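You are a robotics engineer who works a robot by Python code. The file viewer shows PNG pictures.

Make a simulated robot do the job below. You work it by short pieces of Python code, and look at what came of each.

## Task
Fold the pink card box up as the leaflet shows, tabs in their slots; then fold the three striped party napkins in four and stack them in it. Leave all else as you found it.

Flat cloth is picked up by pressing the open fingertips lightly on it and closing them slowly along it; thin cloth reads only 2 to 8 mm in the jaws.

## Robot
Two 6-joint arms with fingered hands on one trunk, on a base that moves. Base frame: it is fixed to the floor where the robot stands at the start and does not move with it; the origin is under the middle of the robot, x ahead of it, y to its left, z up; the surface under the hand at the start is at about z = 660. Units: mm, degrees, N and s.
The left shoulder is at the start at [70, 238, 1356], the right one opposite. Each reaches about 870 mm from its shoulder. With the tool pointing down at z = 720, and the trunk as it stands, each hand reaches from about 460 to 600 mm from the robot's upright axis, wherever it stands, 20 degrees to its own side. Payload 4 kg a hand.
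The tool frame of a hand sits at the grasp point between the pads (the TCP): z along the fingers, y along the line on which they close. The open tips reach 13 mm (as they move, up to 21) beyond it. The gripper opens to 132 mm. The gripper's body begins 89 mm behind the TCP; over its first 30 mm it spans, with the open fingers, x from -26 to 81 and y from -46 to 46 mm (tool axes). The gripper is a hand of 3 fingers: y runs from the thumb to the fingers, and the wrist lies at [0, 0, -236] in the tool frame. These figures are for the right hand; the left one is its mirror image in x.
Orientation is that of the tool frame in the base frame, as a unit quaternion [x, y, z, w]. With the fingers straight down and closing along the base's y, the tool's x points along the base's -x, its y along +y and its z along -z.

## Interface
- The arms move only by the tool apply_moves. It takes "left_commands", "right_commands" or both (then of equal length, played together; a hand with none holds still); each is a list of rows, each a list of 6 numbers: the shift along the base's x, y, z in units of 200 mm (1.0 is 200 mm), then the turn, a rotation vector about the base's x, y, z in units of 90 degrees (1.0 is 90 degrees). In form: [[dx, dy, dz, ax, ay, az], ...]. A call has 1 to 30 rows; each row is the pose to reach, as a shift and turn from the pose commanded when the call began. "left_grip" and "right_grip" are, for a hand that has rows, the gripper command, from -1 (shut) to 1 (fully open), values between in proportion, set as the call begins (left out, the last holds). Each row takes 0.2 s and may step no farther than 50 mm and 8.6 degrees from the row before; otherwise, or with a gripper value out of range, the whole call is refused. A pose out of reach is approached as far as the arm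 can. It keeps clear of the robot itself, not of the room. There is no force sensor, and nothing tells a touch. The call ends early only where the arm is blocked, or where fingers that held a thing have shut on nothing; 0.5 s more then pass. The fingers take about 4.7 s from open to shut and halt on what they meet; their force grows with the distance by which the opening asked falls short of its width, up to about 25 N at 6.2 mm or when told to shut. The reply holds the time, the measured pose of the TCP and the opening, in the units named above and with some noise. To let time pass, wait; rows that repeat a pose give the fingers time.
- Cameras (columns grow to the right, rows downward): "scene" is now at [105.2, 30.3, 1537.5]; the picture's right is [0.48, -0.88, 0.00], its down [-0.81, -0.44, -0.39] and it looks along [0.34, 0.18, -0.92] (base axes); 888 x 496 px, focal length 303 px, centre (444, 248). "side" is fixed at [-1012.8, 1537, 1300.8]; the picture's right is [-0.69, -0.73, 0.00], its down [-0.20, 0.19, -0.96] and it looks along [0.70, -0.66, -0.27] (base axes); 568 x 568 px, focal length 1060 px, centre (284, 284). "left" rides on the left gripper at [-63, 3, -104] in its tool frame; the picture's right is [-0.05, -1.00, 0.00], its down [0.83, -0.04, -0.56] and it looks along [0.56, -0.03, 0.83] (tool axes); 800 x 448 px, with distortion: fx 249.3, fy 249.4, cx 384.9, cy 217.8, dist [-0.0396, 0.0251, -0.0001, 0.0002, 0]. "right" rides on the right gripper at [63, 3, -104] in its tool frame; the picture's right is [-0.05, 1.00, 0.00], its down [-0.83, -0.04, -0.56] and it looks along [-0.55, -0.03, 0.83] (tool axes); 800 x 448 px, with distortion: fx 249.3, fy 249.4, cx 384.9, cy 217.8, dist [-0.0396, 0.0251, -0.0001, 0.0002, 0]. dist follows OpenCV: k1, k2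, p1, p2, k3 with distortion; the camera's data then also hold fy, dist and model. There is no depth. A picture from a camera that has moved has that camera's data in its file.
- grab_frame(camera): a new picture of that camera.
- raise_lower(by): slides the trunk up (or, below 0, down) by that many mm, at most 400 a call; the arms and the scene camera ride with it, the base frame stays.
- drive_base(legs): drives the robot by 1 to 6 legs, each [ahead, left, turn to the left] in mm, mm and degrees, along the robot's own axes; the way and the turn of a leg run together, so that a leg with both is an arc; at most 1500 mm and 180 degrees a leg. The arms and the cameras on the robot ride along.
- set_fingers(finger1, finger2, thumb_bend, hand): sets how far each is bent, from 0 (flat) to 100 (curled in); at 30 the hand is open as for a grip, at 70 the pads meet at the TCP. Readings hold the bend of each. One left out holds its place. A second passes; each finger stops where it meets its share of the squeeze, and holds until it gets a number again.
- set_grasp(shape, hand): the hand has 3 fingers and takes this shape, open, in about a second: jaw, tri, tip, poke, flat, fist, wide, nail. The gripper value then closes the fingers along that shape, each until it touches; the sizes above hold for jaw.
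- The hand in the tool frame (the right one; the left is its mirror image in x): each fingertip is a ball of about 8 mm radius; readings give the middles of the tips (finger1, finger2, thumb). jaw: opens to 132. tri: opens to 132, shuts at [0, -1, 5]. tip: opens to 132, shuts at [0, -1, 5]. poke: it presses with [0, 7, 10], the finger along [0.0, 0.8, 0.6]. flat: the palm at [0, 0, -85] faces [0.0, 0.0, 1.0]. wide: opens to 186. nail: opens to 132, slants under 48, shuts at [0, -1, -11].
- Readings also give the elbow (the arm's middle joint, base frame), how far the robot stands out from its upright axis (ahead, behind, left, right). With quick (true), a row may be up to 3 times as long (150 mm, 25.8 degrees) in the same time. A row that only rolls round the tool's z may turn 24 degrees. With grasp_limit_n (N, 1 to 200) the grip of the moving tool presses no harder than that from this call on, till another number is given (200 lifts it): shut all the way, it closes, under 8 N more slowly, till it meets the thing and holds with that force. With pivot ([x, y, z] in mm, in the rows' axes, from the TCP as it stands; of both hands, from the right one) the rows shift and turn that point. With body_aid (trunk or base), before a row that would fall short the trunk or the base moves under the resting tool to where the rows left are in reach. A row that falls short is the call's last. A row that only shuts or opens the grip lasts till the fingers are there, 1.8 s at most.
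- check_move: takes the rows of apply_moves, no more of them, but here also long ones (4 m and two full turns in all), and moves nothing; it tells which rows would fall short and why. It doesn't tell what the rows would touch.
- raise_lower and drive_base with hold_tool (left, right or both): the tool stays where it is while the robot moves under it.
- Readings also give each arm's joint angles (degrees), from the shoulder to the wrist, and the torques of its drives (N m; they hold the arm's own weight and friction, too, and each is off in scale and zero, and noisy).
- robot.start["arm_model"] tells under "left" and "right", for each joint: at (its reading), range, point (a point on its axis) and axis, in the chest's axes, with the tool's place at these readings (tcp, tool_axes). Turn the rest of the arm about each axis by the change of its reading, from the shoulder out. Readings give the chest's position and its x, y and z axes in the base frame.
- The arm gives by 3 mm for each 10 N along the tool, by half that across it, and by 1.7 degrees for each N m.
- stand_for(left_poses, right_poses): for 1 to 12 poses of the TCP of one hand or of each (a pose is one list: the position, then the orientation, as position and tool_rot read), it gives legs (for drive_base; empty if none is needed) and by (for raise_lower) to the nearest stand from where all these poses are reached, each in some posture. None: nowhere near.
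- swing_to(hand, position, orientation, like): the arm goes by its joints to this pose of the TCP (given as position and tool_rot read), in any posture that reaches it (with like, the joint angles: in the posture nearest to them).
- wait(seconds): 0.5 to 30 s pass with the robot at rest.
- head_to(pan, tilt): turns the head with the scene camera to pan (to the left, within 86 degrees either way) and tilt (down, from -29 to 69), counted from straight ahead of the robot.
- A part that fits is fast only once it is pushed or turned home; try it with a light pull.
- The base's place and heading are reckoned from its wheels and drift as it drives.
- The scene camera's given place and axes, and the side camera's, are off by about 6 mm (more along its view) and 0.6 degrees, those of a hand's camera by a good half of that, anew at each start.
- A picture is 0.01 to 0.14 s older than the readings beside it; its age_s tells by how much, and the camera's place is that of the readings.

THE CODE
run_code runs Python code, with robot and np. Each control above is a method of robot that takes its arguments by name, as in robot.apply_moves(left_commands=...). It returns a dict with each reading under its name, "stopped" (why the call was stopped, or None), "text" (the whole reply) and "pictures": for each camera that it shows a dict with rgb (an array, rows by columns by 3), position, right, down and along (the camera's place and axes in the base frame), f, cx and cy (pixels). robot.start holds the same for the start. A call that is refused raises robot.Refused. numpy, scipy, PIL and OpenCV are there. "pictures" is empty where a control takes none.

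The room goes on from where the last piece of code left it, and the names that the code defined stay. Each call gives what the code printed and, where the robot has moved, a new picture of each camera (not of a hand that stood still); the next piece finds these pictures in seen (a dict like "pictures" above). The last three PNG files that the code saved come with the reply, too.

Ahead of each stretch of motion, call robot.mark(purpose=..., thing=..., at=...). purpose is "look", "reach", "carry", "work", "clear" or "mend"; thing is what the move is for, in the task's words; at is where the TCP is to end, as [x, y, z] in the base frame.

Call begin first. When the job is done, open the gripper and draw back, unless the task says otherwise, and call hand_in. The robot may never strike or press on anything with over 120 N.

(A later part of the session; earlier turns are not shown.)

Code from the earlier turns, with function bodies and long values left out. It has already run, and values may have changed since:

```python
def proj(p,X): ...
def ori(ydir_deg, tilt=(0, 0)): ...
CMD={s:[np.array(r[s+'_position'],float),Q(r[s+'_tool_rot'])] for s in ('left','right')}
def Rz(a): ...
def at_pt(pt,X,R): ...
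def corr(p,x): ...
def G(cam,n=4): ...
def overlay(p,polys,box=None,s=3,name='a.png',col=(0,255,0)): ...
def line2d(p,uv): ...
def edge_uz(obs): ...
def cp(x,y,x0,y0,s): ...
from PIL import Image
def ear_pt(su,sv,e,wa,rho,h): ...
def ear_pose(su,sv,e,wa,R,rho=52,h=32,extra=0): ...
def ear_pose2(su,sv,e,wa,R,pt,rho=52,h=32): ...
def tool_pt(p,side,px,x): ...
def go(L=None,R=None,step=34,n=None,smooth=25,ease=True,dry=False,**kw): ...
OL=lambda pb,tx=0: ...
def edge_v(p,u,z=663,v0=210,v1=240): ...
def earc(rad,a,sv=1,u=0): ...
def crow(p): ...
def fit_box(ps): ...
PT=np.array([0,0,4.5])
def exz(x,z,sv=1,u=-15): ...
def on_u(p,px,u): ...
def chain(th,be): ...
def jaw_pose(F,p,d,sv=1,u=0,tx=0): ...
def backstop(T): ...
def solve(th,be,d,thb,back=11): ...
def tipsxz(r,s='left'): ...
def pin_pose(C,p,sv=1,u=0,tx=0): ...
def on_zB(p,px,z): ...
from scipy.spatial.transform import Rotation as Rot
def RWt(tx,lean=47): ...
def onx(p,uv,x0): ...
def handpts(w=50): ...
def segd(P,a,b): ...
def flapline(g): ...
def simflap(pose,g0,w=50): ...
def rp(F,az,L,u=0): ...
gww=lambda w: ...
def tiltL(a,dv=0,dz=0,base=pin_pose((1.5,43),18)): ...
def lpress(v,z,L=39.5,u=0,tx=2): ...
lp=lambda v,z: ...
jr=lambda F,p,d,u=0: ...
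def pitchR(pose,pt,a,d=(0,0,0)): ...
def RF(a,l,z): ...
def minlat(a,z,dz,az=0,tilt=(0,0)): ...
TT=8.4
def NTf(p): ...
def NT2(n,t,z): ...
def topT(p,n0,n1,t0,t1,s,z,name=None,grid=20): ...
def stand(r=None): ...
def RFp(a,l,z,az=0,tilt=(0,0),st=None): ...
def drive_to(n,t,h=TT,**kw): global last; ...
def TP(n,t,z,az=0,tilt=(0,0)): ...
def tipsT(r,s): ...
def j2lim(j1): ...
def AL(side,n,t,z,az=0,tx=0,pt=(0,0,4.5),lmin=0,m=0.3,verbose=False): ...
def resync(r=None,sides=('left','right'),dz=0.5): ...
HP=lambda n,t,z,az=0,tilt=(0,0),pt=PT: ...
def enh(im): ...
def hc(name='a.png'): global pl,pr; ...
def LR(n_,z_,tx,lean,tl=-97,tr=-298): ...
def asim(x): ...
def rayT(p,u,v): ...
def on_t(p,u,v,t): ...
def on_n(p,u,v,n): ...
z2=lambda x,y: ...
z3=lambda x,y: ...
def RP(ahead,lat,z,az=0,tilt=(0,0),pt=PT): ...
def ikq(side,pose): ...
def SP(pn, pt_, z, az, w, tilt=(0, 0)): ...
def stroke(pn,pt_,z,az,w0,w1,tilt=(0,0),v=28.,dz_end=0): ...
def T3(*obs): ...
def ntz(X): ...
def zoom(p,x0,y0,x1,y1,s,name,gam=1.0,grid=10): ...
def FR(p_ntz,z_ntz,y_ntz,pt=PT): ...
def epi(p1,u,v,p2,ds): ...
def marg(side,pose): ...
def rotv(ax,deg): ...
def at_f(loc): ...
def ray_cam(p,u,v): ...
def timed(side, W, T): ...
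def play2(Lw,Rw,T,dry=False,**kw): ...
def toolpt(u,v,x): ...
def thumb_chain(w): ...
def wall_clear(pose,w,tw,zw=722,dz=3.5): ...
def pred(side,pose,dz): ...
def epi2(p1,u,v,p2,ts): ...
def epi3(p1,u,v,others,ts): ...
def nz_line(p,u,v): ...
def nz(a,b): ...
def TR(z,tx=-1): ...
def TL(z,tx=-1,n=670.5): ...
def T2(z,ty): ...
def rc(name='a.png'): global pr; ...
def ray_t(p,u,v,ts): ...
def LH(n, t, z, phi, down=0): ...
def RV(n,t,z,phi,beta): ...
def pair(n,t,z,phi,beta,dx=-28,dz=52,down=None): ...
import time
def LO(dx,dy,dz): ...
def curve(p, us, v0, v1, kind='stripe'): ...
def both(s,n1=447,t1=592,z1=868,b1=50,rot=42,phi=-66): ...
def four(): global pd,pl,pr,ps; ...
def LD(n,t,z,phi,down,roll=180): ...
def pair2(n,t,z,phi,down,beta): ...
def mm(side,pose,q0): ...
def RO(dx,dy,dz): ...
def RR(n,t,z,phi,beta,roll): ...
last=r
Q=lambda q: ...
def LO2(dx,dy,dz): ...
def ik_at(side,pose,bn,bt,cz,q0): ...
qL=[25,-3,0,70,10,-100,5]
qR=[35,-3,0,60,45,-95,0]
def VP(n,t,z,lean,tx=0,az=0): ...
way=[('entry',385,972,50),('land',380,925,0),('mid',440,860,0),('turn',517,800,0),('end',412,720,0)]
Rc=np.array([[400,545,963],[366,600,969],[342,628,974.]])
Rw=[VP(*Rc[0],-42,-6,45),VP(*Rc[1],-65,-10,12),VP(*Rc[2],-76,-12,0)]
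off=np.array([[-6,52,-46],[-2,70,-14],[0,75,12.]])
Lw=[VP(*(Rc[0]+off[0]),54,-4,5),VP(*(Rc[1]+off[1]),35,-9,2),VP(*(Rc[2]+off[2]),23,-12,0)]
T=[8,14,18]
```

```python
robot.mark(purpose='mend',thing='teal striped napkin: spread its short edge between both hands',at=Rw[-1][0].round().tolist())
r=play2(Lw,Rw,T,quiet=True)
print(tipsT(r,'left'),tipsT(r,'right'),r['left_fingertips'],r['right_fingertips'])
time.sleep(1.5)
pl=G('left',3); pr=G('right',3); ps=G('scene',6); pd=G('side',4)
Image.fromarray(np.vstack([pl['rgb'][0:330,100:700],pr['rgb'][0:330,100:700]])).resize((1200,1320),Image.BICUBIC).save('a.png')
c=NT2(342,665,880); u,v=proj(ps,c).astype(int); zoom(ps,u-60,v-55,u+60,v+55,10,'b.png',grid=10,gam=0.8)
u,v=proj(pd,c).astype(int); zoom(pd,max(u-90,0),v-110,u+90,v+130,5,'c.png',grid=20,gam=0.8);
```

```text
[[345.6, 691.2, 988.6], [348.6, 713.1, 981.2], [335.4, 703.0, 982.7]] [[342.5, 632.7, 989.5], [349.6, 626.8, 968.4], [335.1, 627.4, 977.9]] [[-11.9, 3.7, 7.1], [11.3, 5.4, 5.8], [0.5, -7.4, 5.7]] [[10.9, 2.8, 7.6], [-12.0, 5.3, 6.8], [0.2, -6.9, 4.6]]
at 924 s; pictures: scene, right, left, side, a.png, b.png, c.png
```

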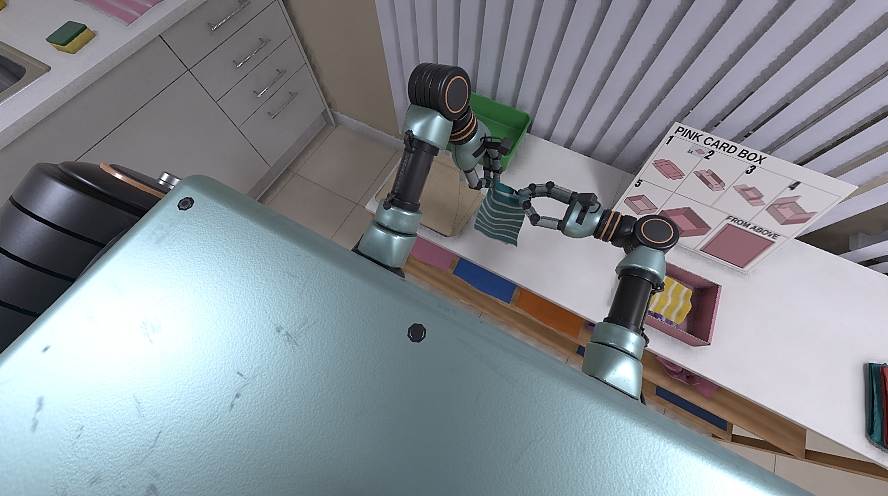

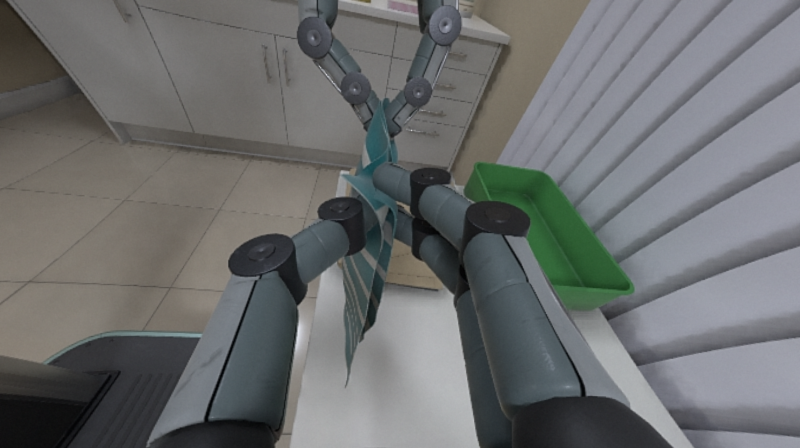

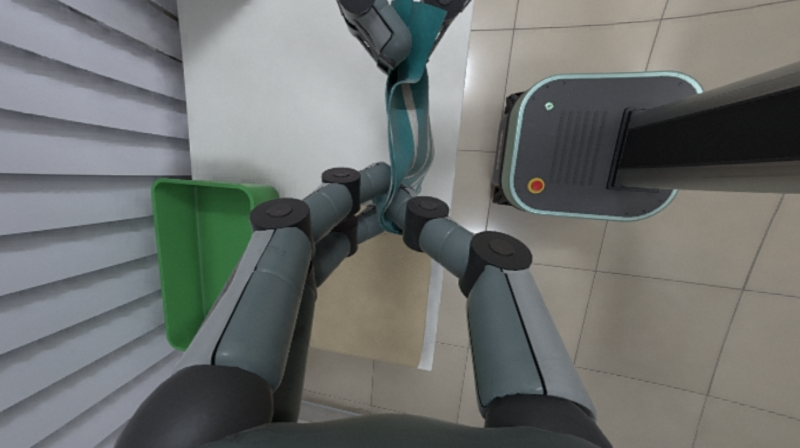

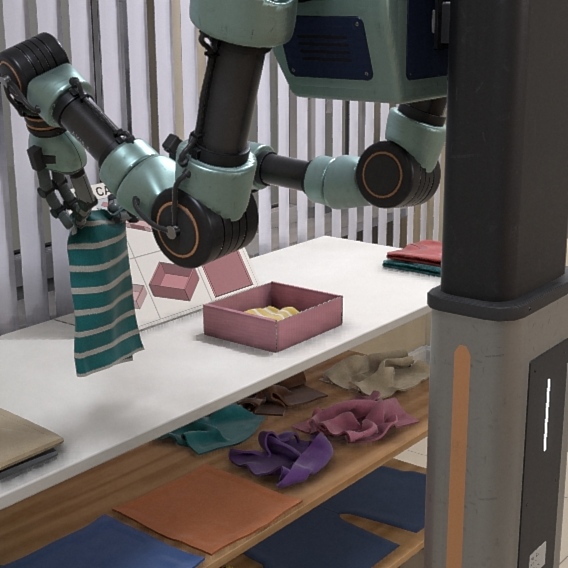

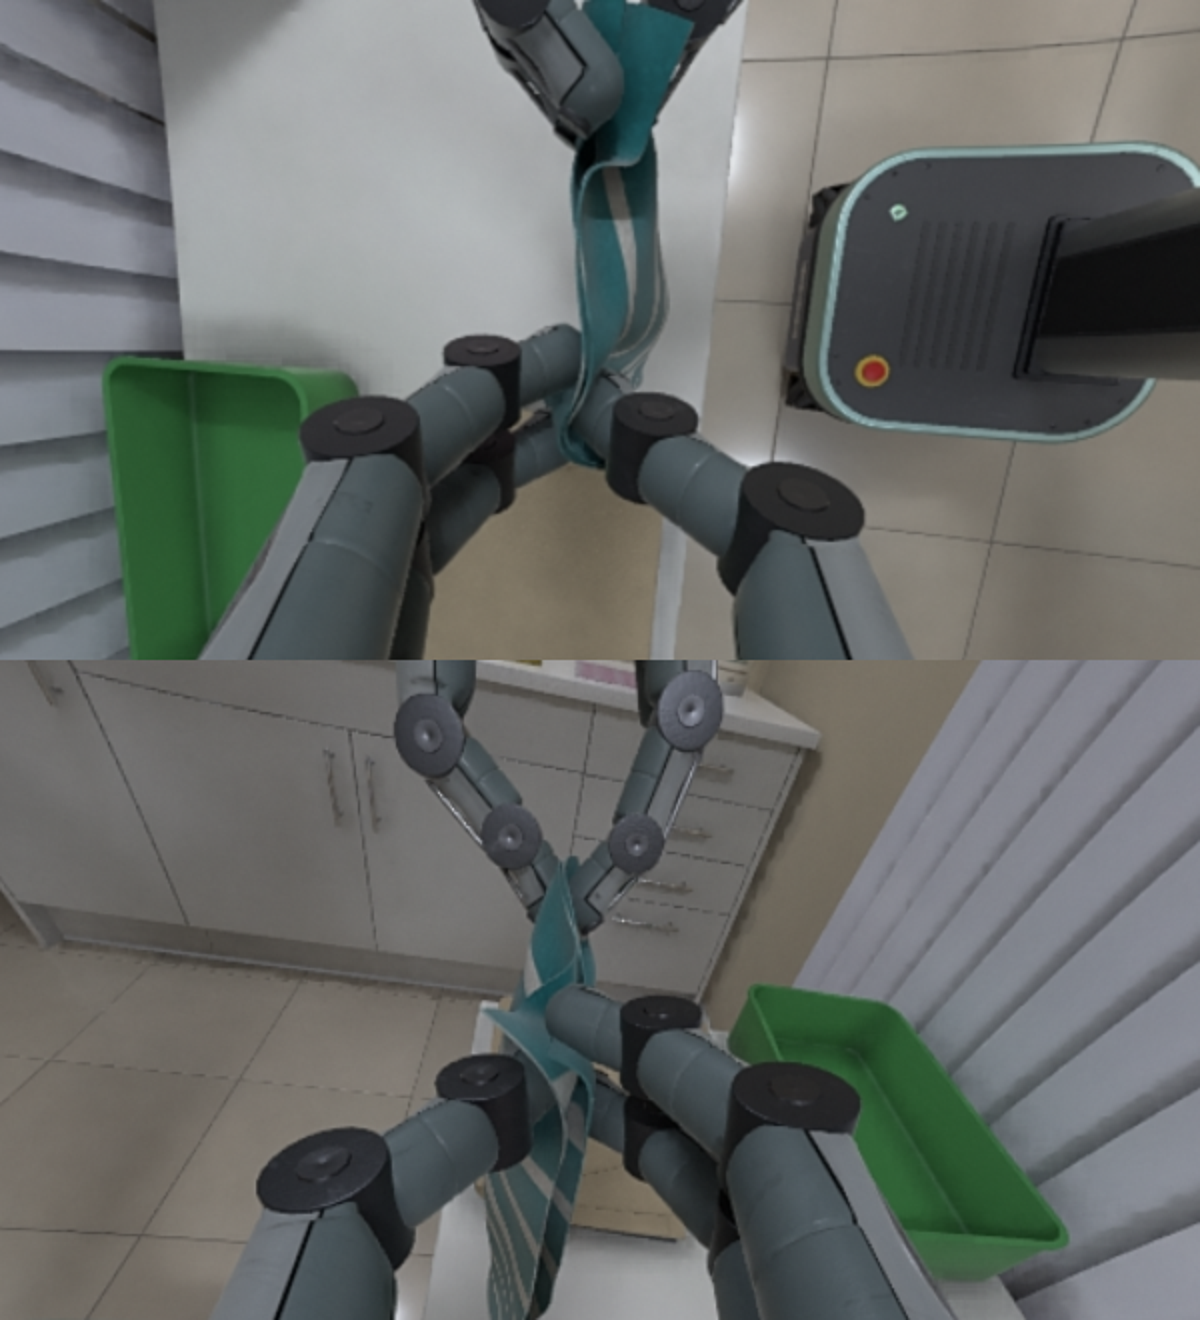

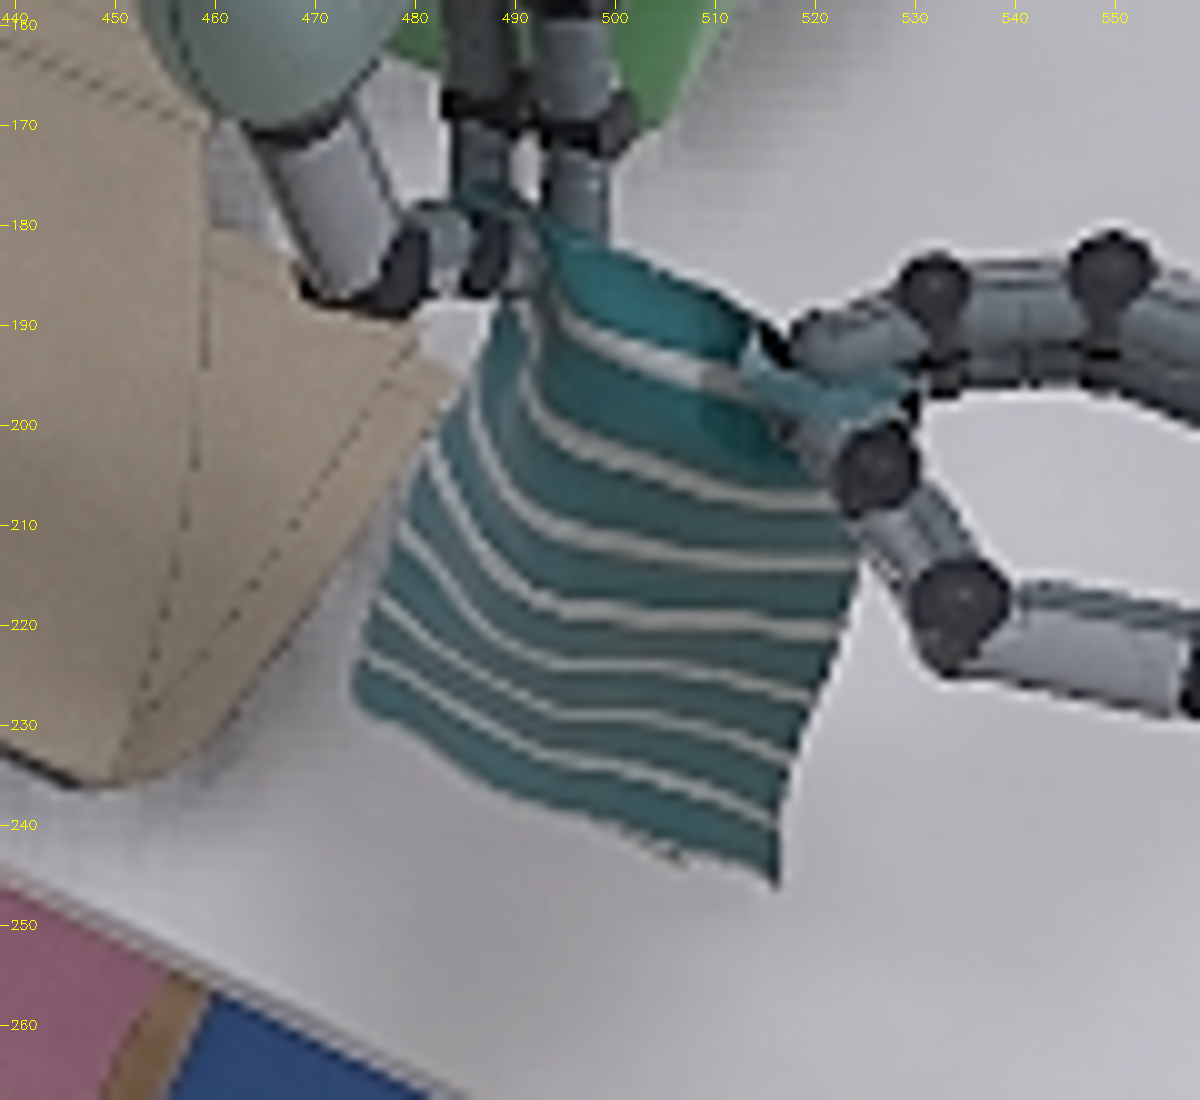

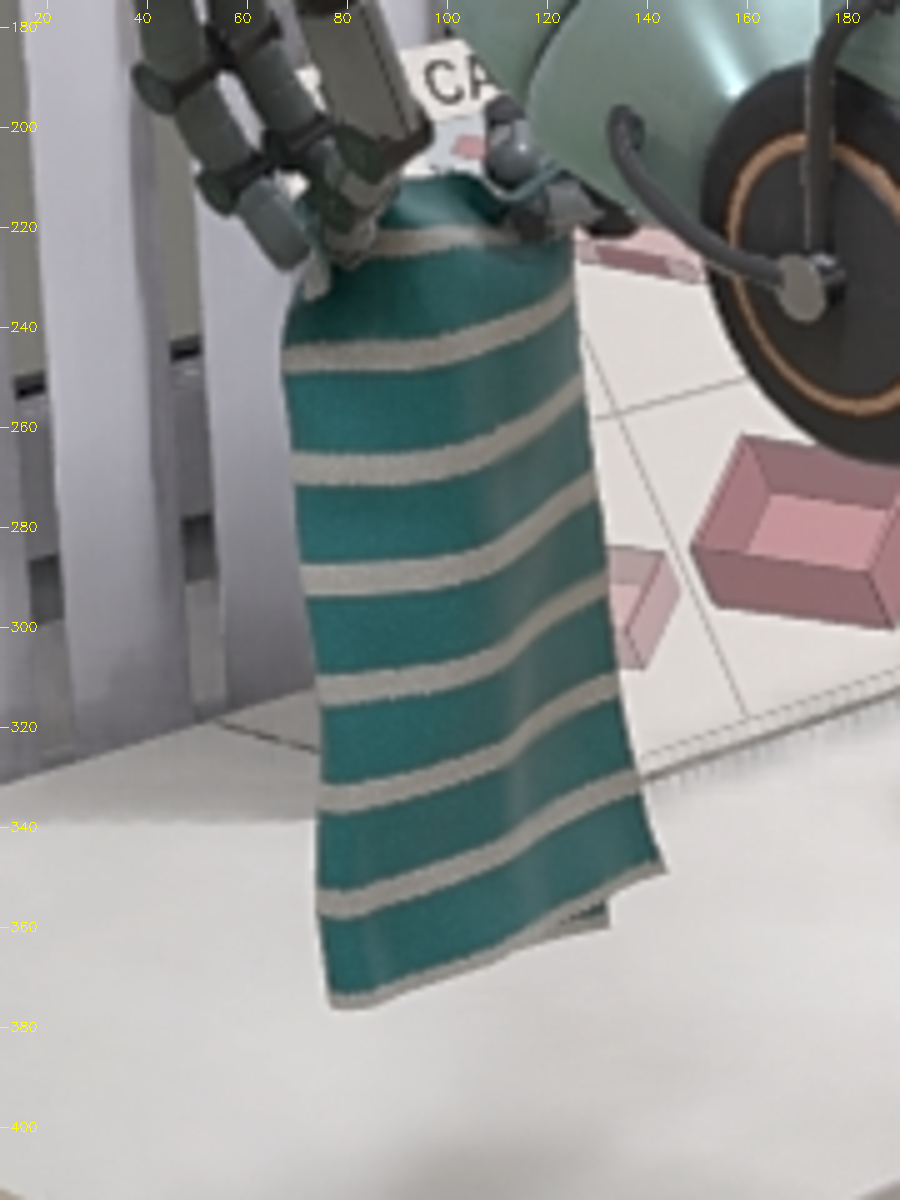

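```python
for nm,obs in (('near corner',[(pd,143.5,349),(ps,516.3,246.5),(pr,346,388)]),('far corner',[(pd,132,360),(ps,507.5,244)]),('tube bottom',[(pd,78,376),(ps,474,228.5)]),('tube 0',[(pd,71,291),(ps,481,202)]),('edge 0',[(pd,129.5,271),(ps,522,221)])):
    X,e=T3(*obs); print(nm,ntz(X).round(),[x.tolist() for x in e])
print(last['left_elbow'],last['right_elbow'],last['stands out'])
drive_to(-97,80,dry=True)
```

```text
near corner [339. 587. 761.] [[0.6, 0.3], [1.1, 0.8], [1.7, -4.7]]
far corner [339. 614. 752.] [[-0.5, -0.1], [0.1, 0.3]]
tube bottom [338. 719. 756.] [[1.5, 0.7], [-0.1, -0.8]]
tube 0 [348. 717. 883.] [[0.0, 0.0], [0.0, 0.0]]
edge 0 [342. 607. 890.] [[-0.3, -0.1], [0.0, 0.2]]
[-95.0, 781.0, 1042.0] [-45.0, 381.0, 1039.0] [540.0, 270.0, 300.0, 300.0]
[49.6, -497.8, -0.2]
at 924 s; pictures: none, as the robot has not moved
```

```python
robot.mark(purpose='carry',thing='teal striped napkin to the box',at=NT2(392,130,978).round().tolist())
r=drive_to(-97,80); resync()
print(tipsT(r,'left'),tipsT(r,'right'),r['head pan, tilt'])
time.sleep(1.5)
pl=G('left',3); pr=G('right',3); ps=G('scene',6); pd=G('side',4)
Image.fromarray(topT(ps,300,580,10,300,3,722,None,20)).save('a.png')
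zoom(pd,180,150,380,370,5,'c.png',grid=20,gam=0.8);
```

```text
leg [49.6, -497.8, -0.2] now [-99.2  68.8] 8.1 None
left [361.4, 239.6, 989.4] err [ 3.1 -7.  -0.7] 0.6deg w 0.0 q [12.6, -6.2, 0.0, 113.7, 18.1, -112.5, 7.7] tq [12.11, -1.46, 0.45, 3.78, 0.07, 0.1, -0.06] tips [[-11.9, 3.7, 7.1], [11.3, 5.4, 5.8], [0.5, -7.4, 5.7]]
right [372.7, 159.0, 979.5] err [ 2.6 -7.3  4.4] 1.3deg w 0.0 q [10.9, -7.1, 0.0, 83.2, 70.2, -87.0, -7.7] tq [8.84, -2.01, -0.25, 6.15, 0.79, 0.11, -0.02] tips [[10.9, 2.8, 7.6], [-12.0, 5.3, 6.8], [0.2, -6.9, 4.6]]
chest [-105.3, 52.1, 1345.4] t 927.7
[[396.5, 170.5, 988.3], [399.9, 192.4, 981.0], [386.5, 182.5, 982.5]] [[393.0, 112.7, 988.8], [400.0, 106.7, 967.7], [385.4, 107.5, 977.2]] [28.5, 67.2]
at 929 s; pictures: scene, right, left, side, a.png, c.png
```

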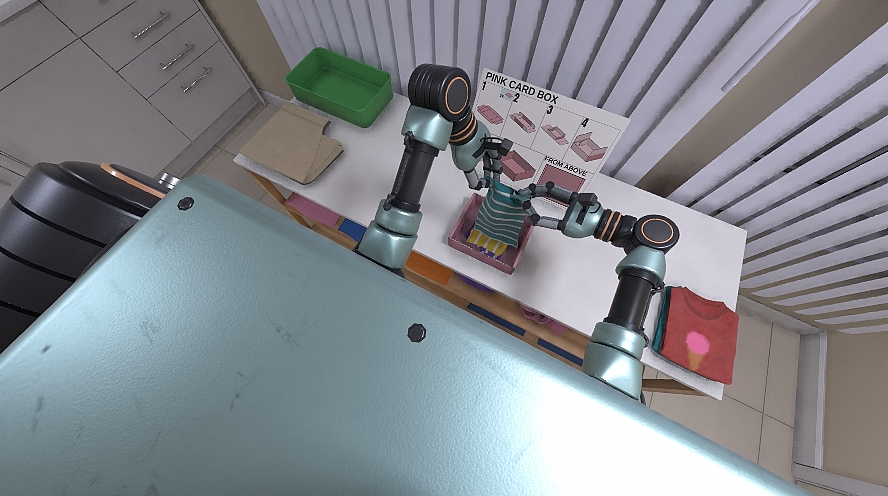

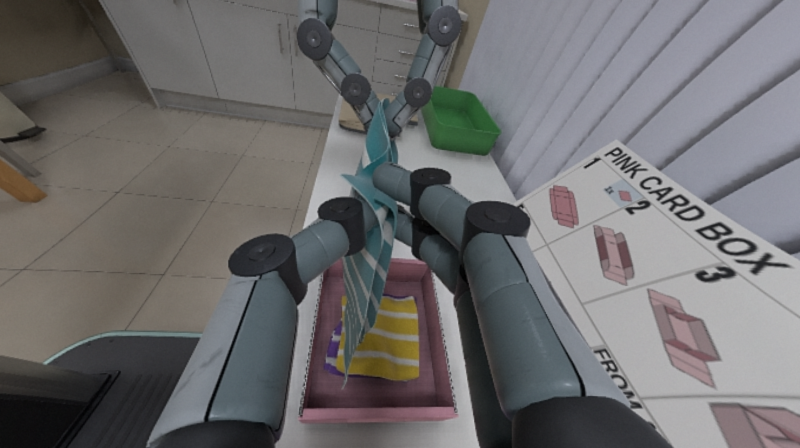

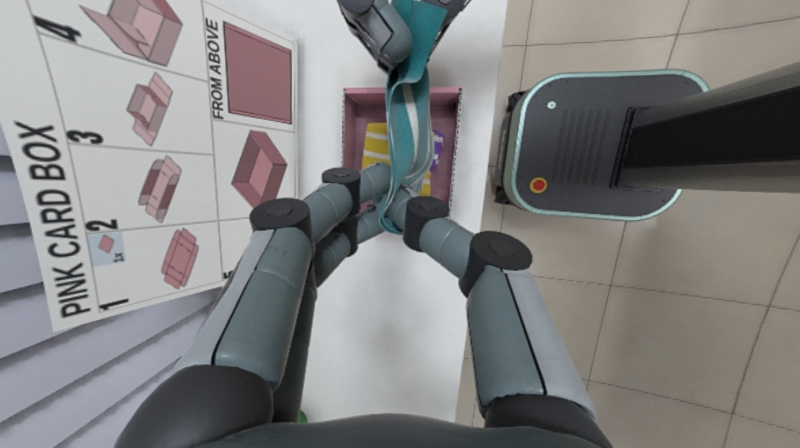

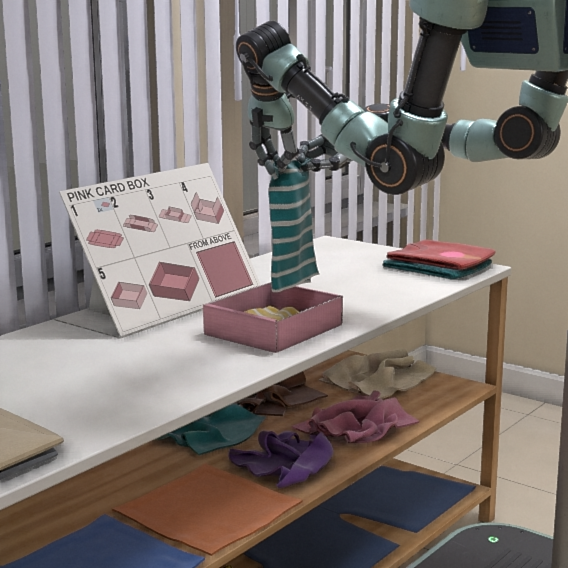

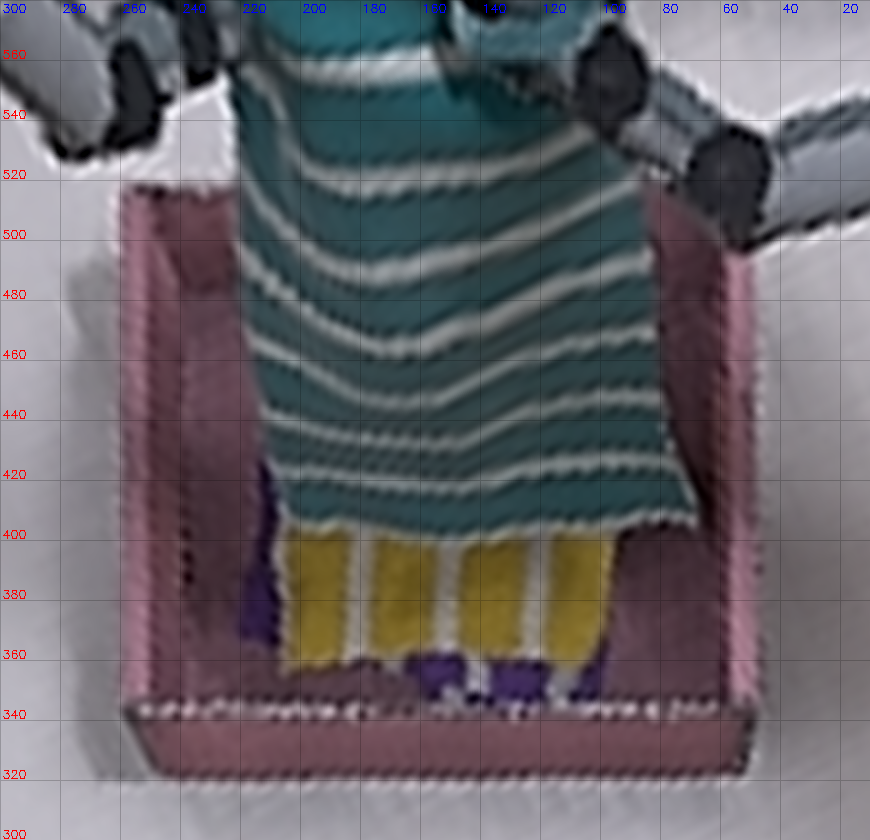

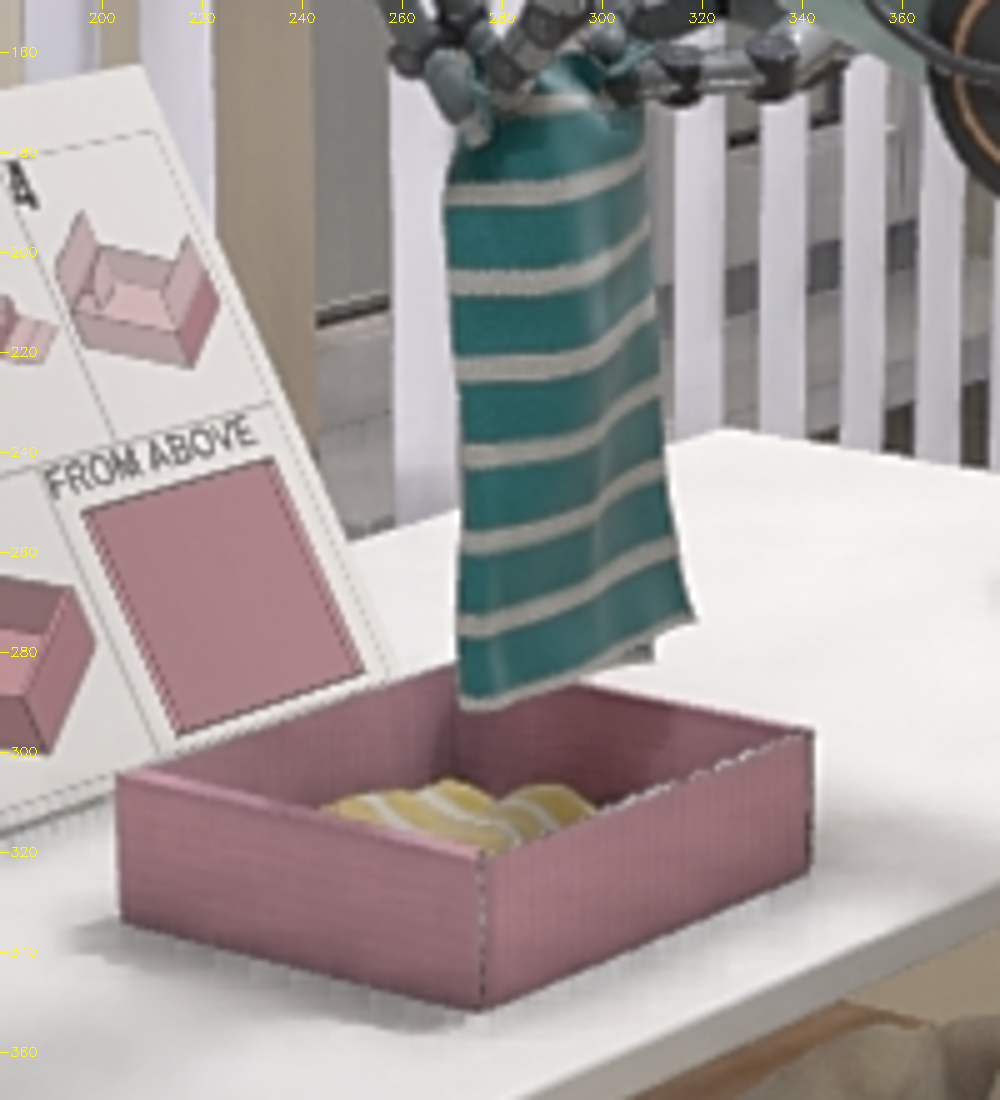

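```python
four()
print(tipsT(last,'left'),tipsT(last,'right'))
print(last['left_joint angles'],last['right_joint angles'])
print(last['text'])
```

```text
[[396.5, 170.5, 988.3], [399.9, 192.4, 981.0], [386.5, 182.5, 982.5]] [[393.0, 112.7, 988.8], [400.0, 106.7, 967.7], [385.4, 107.5, 977.2]]
[12.6, -6.2, 0.0, 113.7, 18.1, -112.5, 7.7] [10.9, -7.1, 0.0, 83.2, 70.2, -87.0, -7.7]
clock: 927.7
left_position: [361.4, 239.6, 989.4]
left_tool_rot: [0.653, 0.723, -0.049, 0.219]
left_width: 0.0
left_shape: tip
left_bend: [71.0, 71.0, 70.0]
left_fingertips: [[-11.9, 3.7, 7.1], [11.3, 5.4, 5.8], [0.5, -7.4, 5.7]]
left_joint angles: [12.6, -6.2, 0.0, 113.7, 18.1, -112.5, 7.7]
left_joint torques: [12.11, -1.46, 0.45, 3.78, 0.07, 0.1, -0.06]
left_elbow: [31.0, 277.0, 1041.0]
right_position: [372.7, 159.0, 979.5]
right_tool_rot: [0.463, 0.627, 0.472, -0.411]
right_width: 0.0
right_shape: wide
right_bend: [71.0, 71.0, 70.0]
right_fingertips: [[10.9, 2.8, 7.6], [-12.0, 5.3, 6.8], [0.2, -6.9, 4.6]]
right_joint angles: [10.9, -7.1, 0.0, 83.2, 70.2, -87.0, -7.7]
right_joint torques: [8.84, -2.01, -0.25, 6.15, 0.79, 0.11, -0.02]
right_elbow: [77.0, -122.0, 1039.0]
trunk travel left (down, up): [-791.0, 149.0]
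robot x, y, heading: [-108.2, 53.6, 8.1]
stands out: [540.0, 270.0, 300.0, 300.0]
chest position: [-105.3, 52.1, 1345.4]
chest axes: [[0.9907, 0.1362, -0.0023], [-0.1362, 0.9907, 0.0005], [0.0023, -0.0002, 1.0]]
head pan, tilt: [28.5, 67.2]
at 929 s; pictures: a.png, b.png, c.png
```

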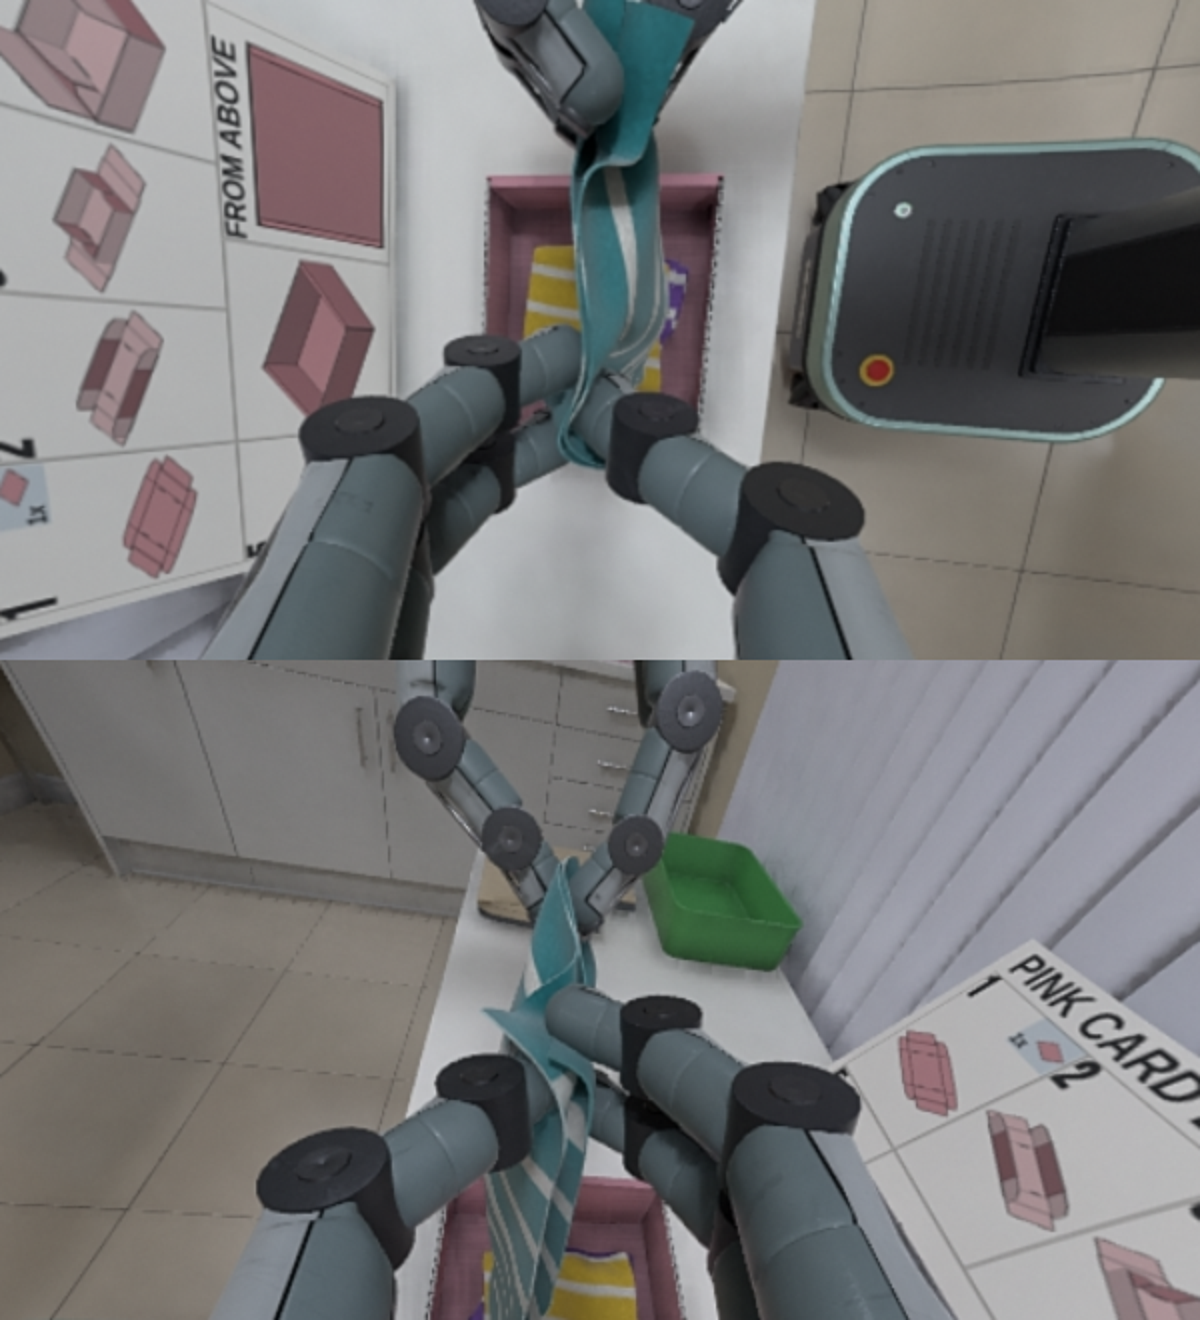

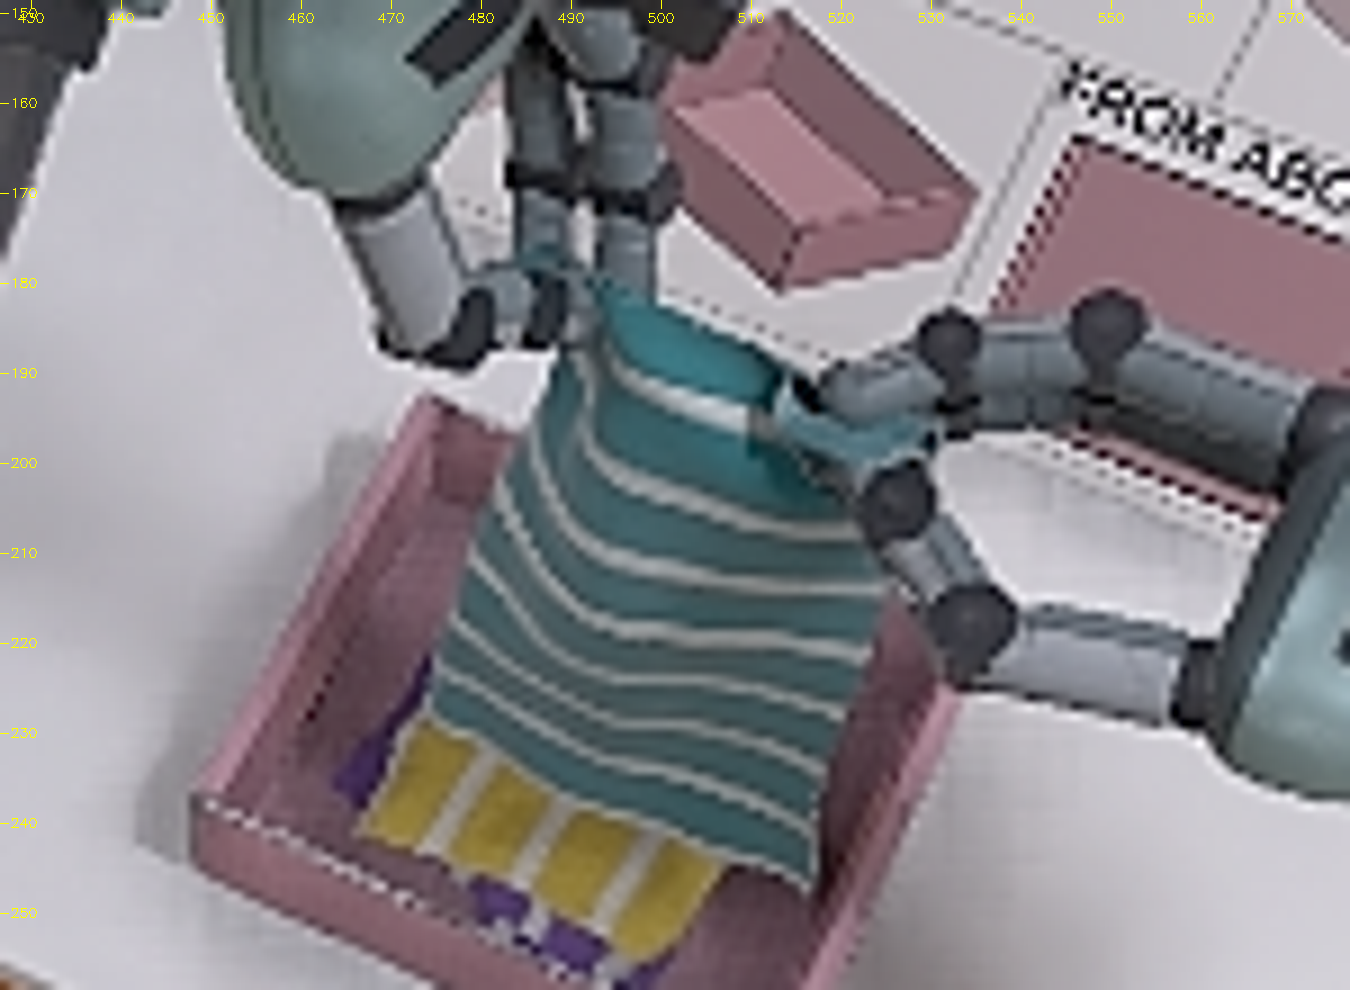

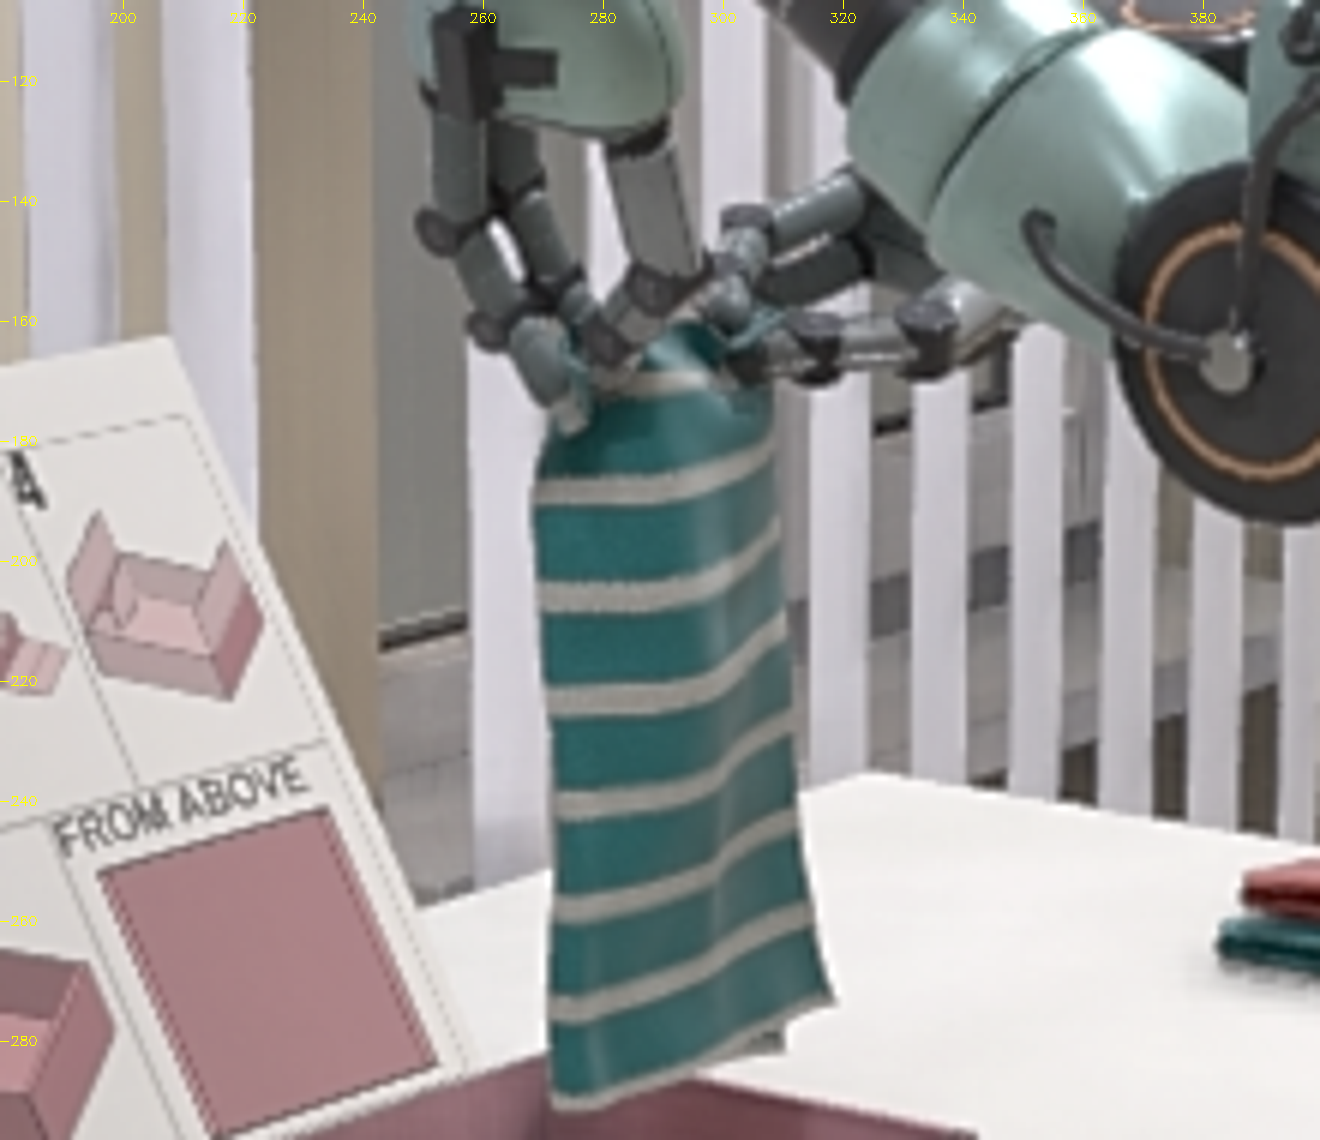

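```python
for s in ('left','right'):
    print(s, ntz(CMD[s][0]+CMD[s][1]@PT).round(1))
qL=last['left_joint angles']; qR=last['right_joint angles']
way=[('entry',385,930,-76,23),('land',381,905,-75,22),('a',402,888,-71,22),('mid',442,855,-62,22),('b',485,816,-54,22),('turn',516,795,-50,22),('r1',503,786,-52,22),('r2',472,770,-56,22),('r3',438,746,-56,22),('end',415,720,-56,22)]
for cz in (1345,1315,1300,1280):
    print(cz,[(nm,round(ik_at('left',VP(n,204,z+10,ll,-12),-99.2,68.8,cz,qL)[0]),round(ik_at('right',VP(n,129,z,lr,-12),-99.2,68.8,cz,qR)[0])) for nm,n,z,lr,ll in way])
```

```text
left [393.4 182.5 986. ]
right [392.2 107.2 974. ]
1345 [('entry', 7, 1), ('land', 6, 1), ('a', 6, 1), ('mid', 7, 1), ('b', 8, 5), ('turn', 10, -53), ('r1', 10, -52), ('r2', 8, -43), ('r3', 7, -26), ('end', 7, -36)]
1315 [('entry', 5, 0), ('land', 6, 0), ('a', 6, 0), ('mid', 7, 0), ('b', 8, 2), ('turn', 10, -8), ('r1', 9, -5), ('r2', 8, 5), ('r3', 7, 2), ('end', 7, 2)]
1300 [('entry', 2, 0), ('land', 5, 0), ('a', 6, 0), ('mid', 7, 0), ('b', 8, 1), ('turn', 10, 6), ('r1', 9, 5), ('r2', 8, 4), ('r3', 7, 1), ('end', 7, 1)]
1280 [('entry', -11, -1), ('land', 2, -1), ('a', 6, -1), ('mid', 7, -1), ('b', 8, 0), ('turn', 10, 4), ('r1', 9, 3), ('r2', 8, 2), ('r3', 7, 0), ('end', 7, 0)]
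at 929 s; pictures: none, as the robot has not moved
```

```python
for cz in (1300,):
  for dl in (0,-4,4):
    for tx in (-6,-12,-18):
      for az in (0,-8,8):
        print(cz,dl,tx,az,[round(ik_at('right',VP(n,129,z,lr+dl,tx,az),-99.2,68.8,cz,qR)[0],1) for nm,n,z,lr,ll in way])
for nm,n,z,lr,ll in way: print(nm,ik_at('right',VP(n,129,z,lr,-12),-99.2,68.8,1300,qR)[1].round(1))
```

```text
1300 0 -6 0 [np.float64(-0.1), np.float64(0.1), np.float64(-0.0), np.float64(0.2), np.float64(3.1), np.float64(-15.5), np.float64(-9.8), np.float64(5.7), np.float64(2.6), np.float64(2.0)]
1300 0 -6 -8 [np.float64(-0.1), np.float64(0.1), np.float64(-0.0), np.float64(0.2), np.float64(3.1), np.float64(-15.5), np.float64(-9.8), np.float64(5.7), np.float64(2.6), np.float64(2.0)]
1300 0 -6 8 [np.float64(-0.1), np.float64(0.1), np.float64(-0.0), np.float64(0.2), np.float64(3.1), np.float64(-15.5), np.float64(-9.9), np.float64(5.7), np.float64(2.6), np.float64(2.0)]
1300 0 -12 0 [np.float64(-0.3), np.float64(-0.1), np.float64(-0.2), np.float64(-0.5), np.float64(1.2), np.float64(5.6), np.float64(5.2), np.float64(3.7), np.float64(1.1), np.float64(0.6)]
1300 0 -12 -8 [np.float64(-0.3), np.float64(-0.1), np.float64(-0.2), np.float64(-0.5), np.float64(1.2), np.float64(5.6), np.float64(5.2), np.float64(3.7), np.float64(1.1), np.float64(0.6)]
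1300 0 -12 8 [np.float64(-0.3), np.float64(-0.1), np.float64(-0.2), np.float64(-0.4), np.float64(1.2), np.float64(5.6), np.float64(5.2), np.float64(3.7), np.float64(1.1), np.float64(0.6)]
1300 0 -18 0 [np.float64(-0.5), np.float64(-0.2), np.float64(-0.4), np.float64(-1.1), np.float64(-0.1), np.float64(3.1), np.float64(2.9), np.float64(2.0), np.float64(0.1), np.float64(-0.1)]
1300 0 -18 -8 [np.float64(-0.5), np.float64(-0.2), np.float64(-0.4), np.float64(-1.1), np.float64(-0.1), np.float64(3.1), np.float64(2.9), np.float64(2.0), np.float64(0.1), np.float64(-0.1)]
1300 0 -18 8 [np.float64(-0.5), np.float64(-0.2), np.float64(-0.4), np.float64(-1.1), np.float64(-0.1), np.float64(3.1), np.float64(2.9), np.float64(2.0), np.float64(0.1), np.float64(-0.1)]
1300 -4 -6 0 [np.float64(0.8), np.float64(1.0), np.float64(1.0), np.float64(1.5), np.float64(5.0), np.float64(-32.1), np.float64(-28.1), np.float64(-13.7), np.float64(5.4), np.float64(3.7)]
1300 -4 -6 -8 [np.float64(0.8), np.float64(1.0), np.float64(1.0), np.float64(1.5), np.float64(5.0), np.float64(-32.1), np.float64(-28.1), np.float64(-13.7), np.float64(5.4), np.float64(3.7)]
1300 -4 -6 8 [np.float64(0.8), np.float64(1.0), np.float64(1.0), np.float64(1.5), np.float64(5.0), np.float64(-32.1), np.float64(-28.2), np.float64(-13.7), np.float64(5.4), np.float64(3.7)]
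1300 -4 -12 0 [np.float64(0.7), np.float64(0.9), np.float64(0.9), np.float64(1.0), np.float64(3.2), np.float64(-6.0), np.float64(-4.1), np.float64(5.0), np.float64(3.3), np.float64(2.9)]
1300 -4 -12 -8 [np.float64(0.7), np.float64(0.9), np.float64(0.9), np.float64(1.0), np.float64(3.2), np.float64(-5.9), np.float64(-4.0), np.float64(5.1), np.float64(3.3), np.float64(2.9)]
1300 -4 -12 8 [np.float64(0.7), np.float64(0.9), np.float64(0.9), np.float64(1.0), np.float64(3.2), np.float64(-6.0), np.float64(-4.1), np.float64(5.0), np.float64(3.3), np.float64(2.9)]
1300 -4 -18 0 [np.float64(0.6), np.float64(0.8), np.float64(0.7), np.float64(0.5), np.float64(1.8), np.float64(5.6), np.float64(5.5), np.float64(4.5), np.float64(2.1), np.float64(1.7)]
1300 -4 -18 -8 [np.float64(0.6), np.float64(0.8), np.float64(0.7), np.float64(0.5), np.float64(1.8), np.float64(5.6), np.float64(5.5), np.float64(4.5), np.float64(2.1), np.float64(1.7)]
1300 -4 -18 8 [np.float64(0.6), np.float64(0.8), np.float64(0.7), np.float64(0.5), np.float64(1.8), np.float64(5.6), np.float64(5.5), np.float64(4.5), np.float64(2.1), np.float64(1.7)]
1300 4 -6 0 [np.float64(-1.3), np.float64(-1.1), np.float64(-1.2), np.float64(-1.2), np.float64(1.4), np.float64(-1.3), np.float64(5.0), np.float64(3.6), np.float64(0.6), np.float64(-0.1)]
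1300 4 -6 -8 [np.float64(-1.3), np.float64(-1.1), np.float64(-1.2), np.float64(-1.2), np.float64(1.4), np.float64(-1.2), np.float64(5.0), np.float64(3.6), np.float64(0.6), np.float64(-0.1)]
1300 4 -6 8 [np.float64(-1.3), np.float64(-1.1), np.float64(-1.2), np.float64(-1.2), np.float64(1.4), np.float64(-1.3), np.float64(5.0), np.float64(3.6), np.float64(0.6), np.float64(-0.1)]
1300 4 -12 0 [np.float64(-1.5), np.float64(-1.3), np.float64(-1.5), np.float64(-2.0), np.float64(-0.6), np.float64(3.2), np.float64(2.8), np.float64(1.3), np.float64(-0.8), np.float64(-1.1)]
1300 4 -12 -8 [np.float64(-1.5), np.float64(-1.3), np.float64(-1.5), np.float64(-2.0), np.float64(-0.6), np.float64(3.2), np.float64(2.8), np.float64(1.3), np.float64(-0.8), np.float64(-1.1)]
1300 4 -12 8 [np.float64(-1.5), np.float64(-1.3), np.float64(-1.5), np.float64(-2.0), np.float64(-0.6), np.float64(3.2), np.float64(2.8), np.float64(1.3), np.float64(-0.8), np.float64(-1.1)]
1300 4 -18 0 [np.float64(-1.8), np.float64(-1.5), np.float64(-1.8), np.float64(-2.8), np.float64(-2.0), np.float64(0.8), np.float64(0.5), np.float64(-0.1), np.float64(-1.6), np.float64(-1.9)]
1300 4 -18 -8 [np.float64(-1.8), np.float64(-1.5), np.float64(-1.8), np.float64(-2.8), np.float64(-2.0), np.float64(0.8), np.float64(0.5), np.float64(-0.1), np.float64(-1.6), np.float64(-1.9)]
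1300 4 -18 8 [np.float64(-1.8), np.float64(-1.5), np.float64(-1.8), np.float64(-2.8), np.float64(-2.0), np.float64(0.8), np.float64(0.5), np.float64(-0.1), np.float64(-1.6), np.float64(-1.9)]
entry [ 10.1  -9.3   0.   83.7  66.8 -87.1  -7.5]
land [  9.4  -9.1   0.   80.8  66.2 -85.6 -10.8]
a [ 12.9  -9.2   0.   76.   62.4 -83.7 -11.4]
mid [ 19.9 -10.1   0.   66.3  53.3 -79.2 -11.8]
b [ 29.9 -10.6   0.   48.7  47.  -71.  -14.7]
turn [ 42.3 -10.4   0.   25.8  47.8 -61.7 -20.7]
r1 [ 39.6 -10.    0.   27.7  50.2 -62.4 -22.8]
r2 [ 33.   -9.2   0.   33.5  54.4 -64.5 -26.1]
r3 [ 25.6  -9.6   0.   40.6  53.4 -64.8 -26.5]
end [ 23.2  -9.5   0.   38.9  54.9 -62.7 -30.4]
at 929 s; pictures: none, as the robot has not moved
```

```python
Lw=[VP(381,204.5,983,22,-12)]; Rw=[VP(380,129,971,-78,-12)]
play2(Lw,Rw,[4],dry=True)
robot.mark(purpose='carry',thing='teal striped napkin into the box',at=(Rw[-1][0]-[0,0,45]).round().tolist())
r=play2(Lw,Rw,[4],quiet=True)
z0=r['chest position'][2]
r=robot.raise_lower(by=-45); last=r
dz=r['chest position'][2]-z0
for s in ('left','right'): CMD[s][0]=CMD[s][0]+[0,0,dz]
print(dz,r['stopped'],tipsT(r,'left'),tipsT(r,'right'))
print([np.round(np.array(r[s+'_position'])-CMD[s][0],1) for s in ('left','right')])
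time.sleep(1.0)
pl=G('left',3); pr=G('right',3); ps=G('scene',6); pd=G('side',4)
Image.fromarray(np.vstack([pl['rgb'][0:330,100:700],pr['rgb'][118:448,100:700]])).resize((1200,1320),Image.BICUBIC).save('a.png')
c=NT2(420,155,770); u,v=proj(ps,c).astype(int); zoom(ps,u-70,v-60,u+70,v+55,9,'b.png',grid=10,gam=0.8)
zoom(pd,180,170,380,370,6,'c.png',grid=20,gam=0.8);
```

```text
in reach
-44.700000000000045 None [[384.0, 193.1, 940.6], [387.2, 215.1, 933.5], [373.8, 205.1, 934.9]] [[380.5, 134.1, 942.3], [387.5, 128.9, 921.0], [373.0, 129.2, 930.6]]
[array([-0.3,  0.6, -0.6]), array([-0.2, -0. ,  5.5])]
at 932 s; pictures: scene, right, left, side, a.png, b.png, c.png
```

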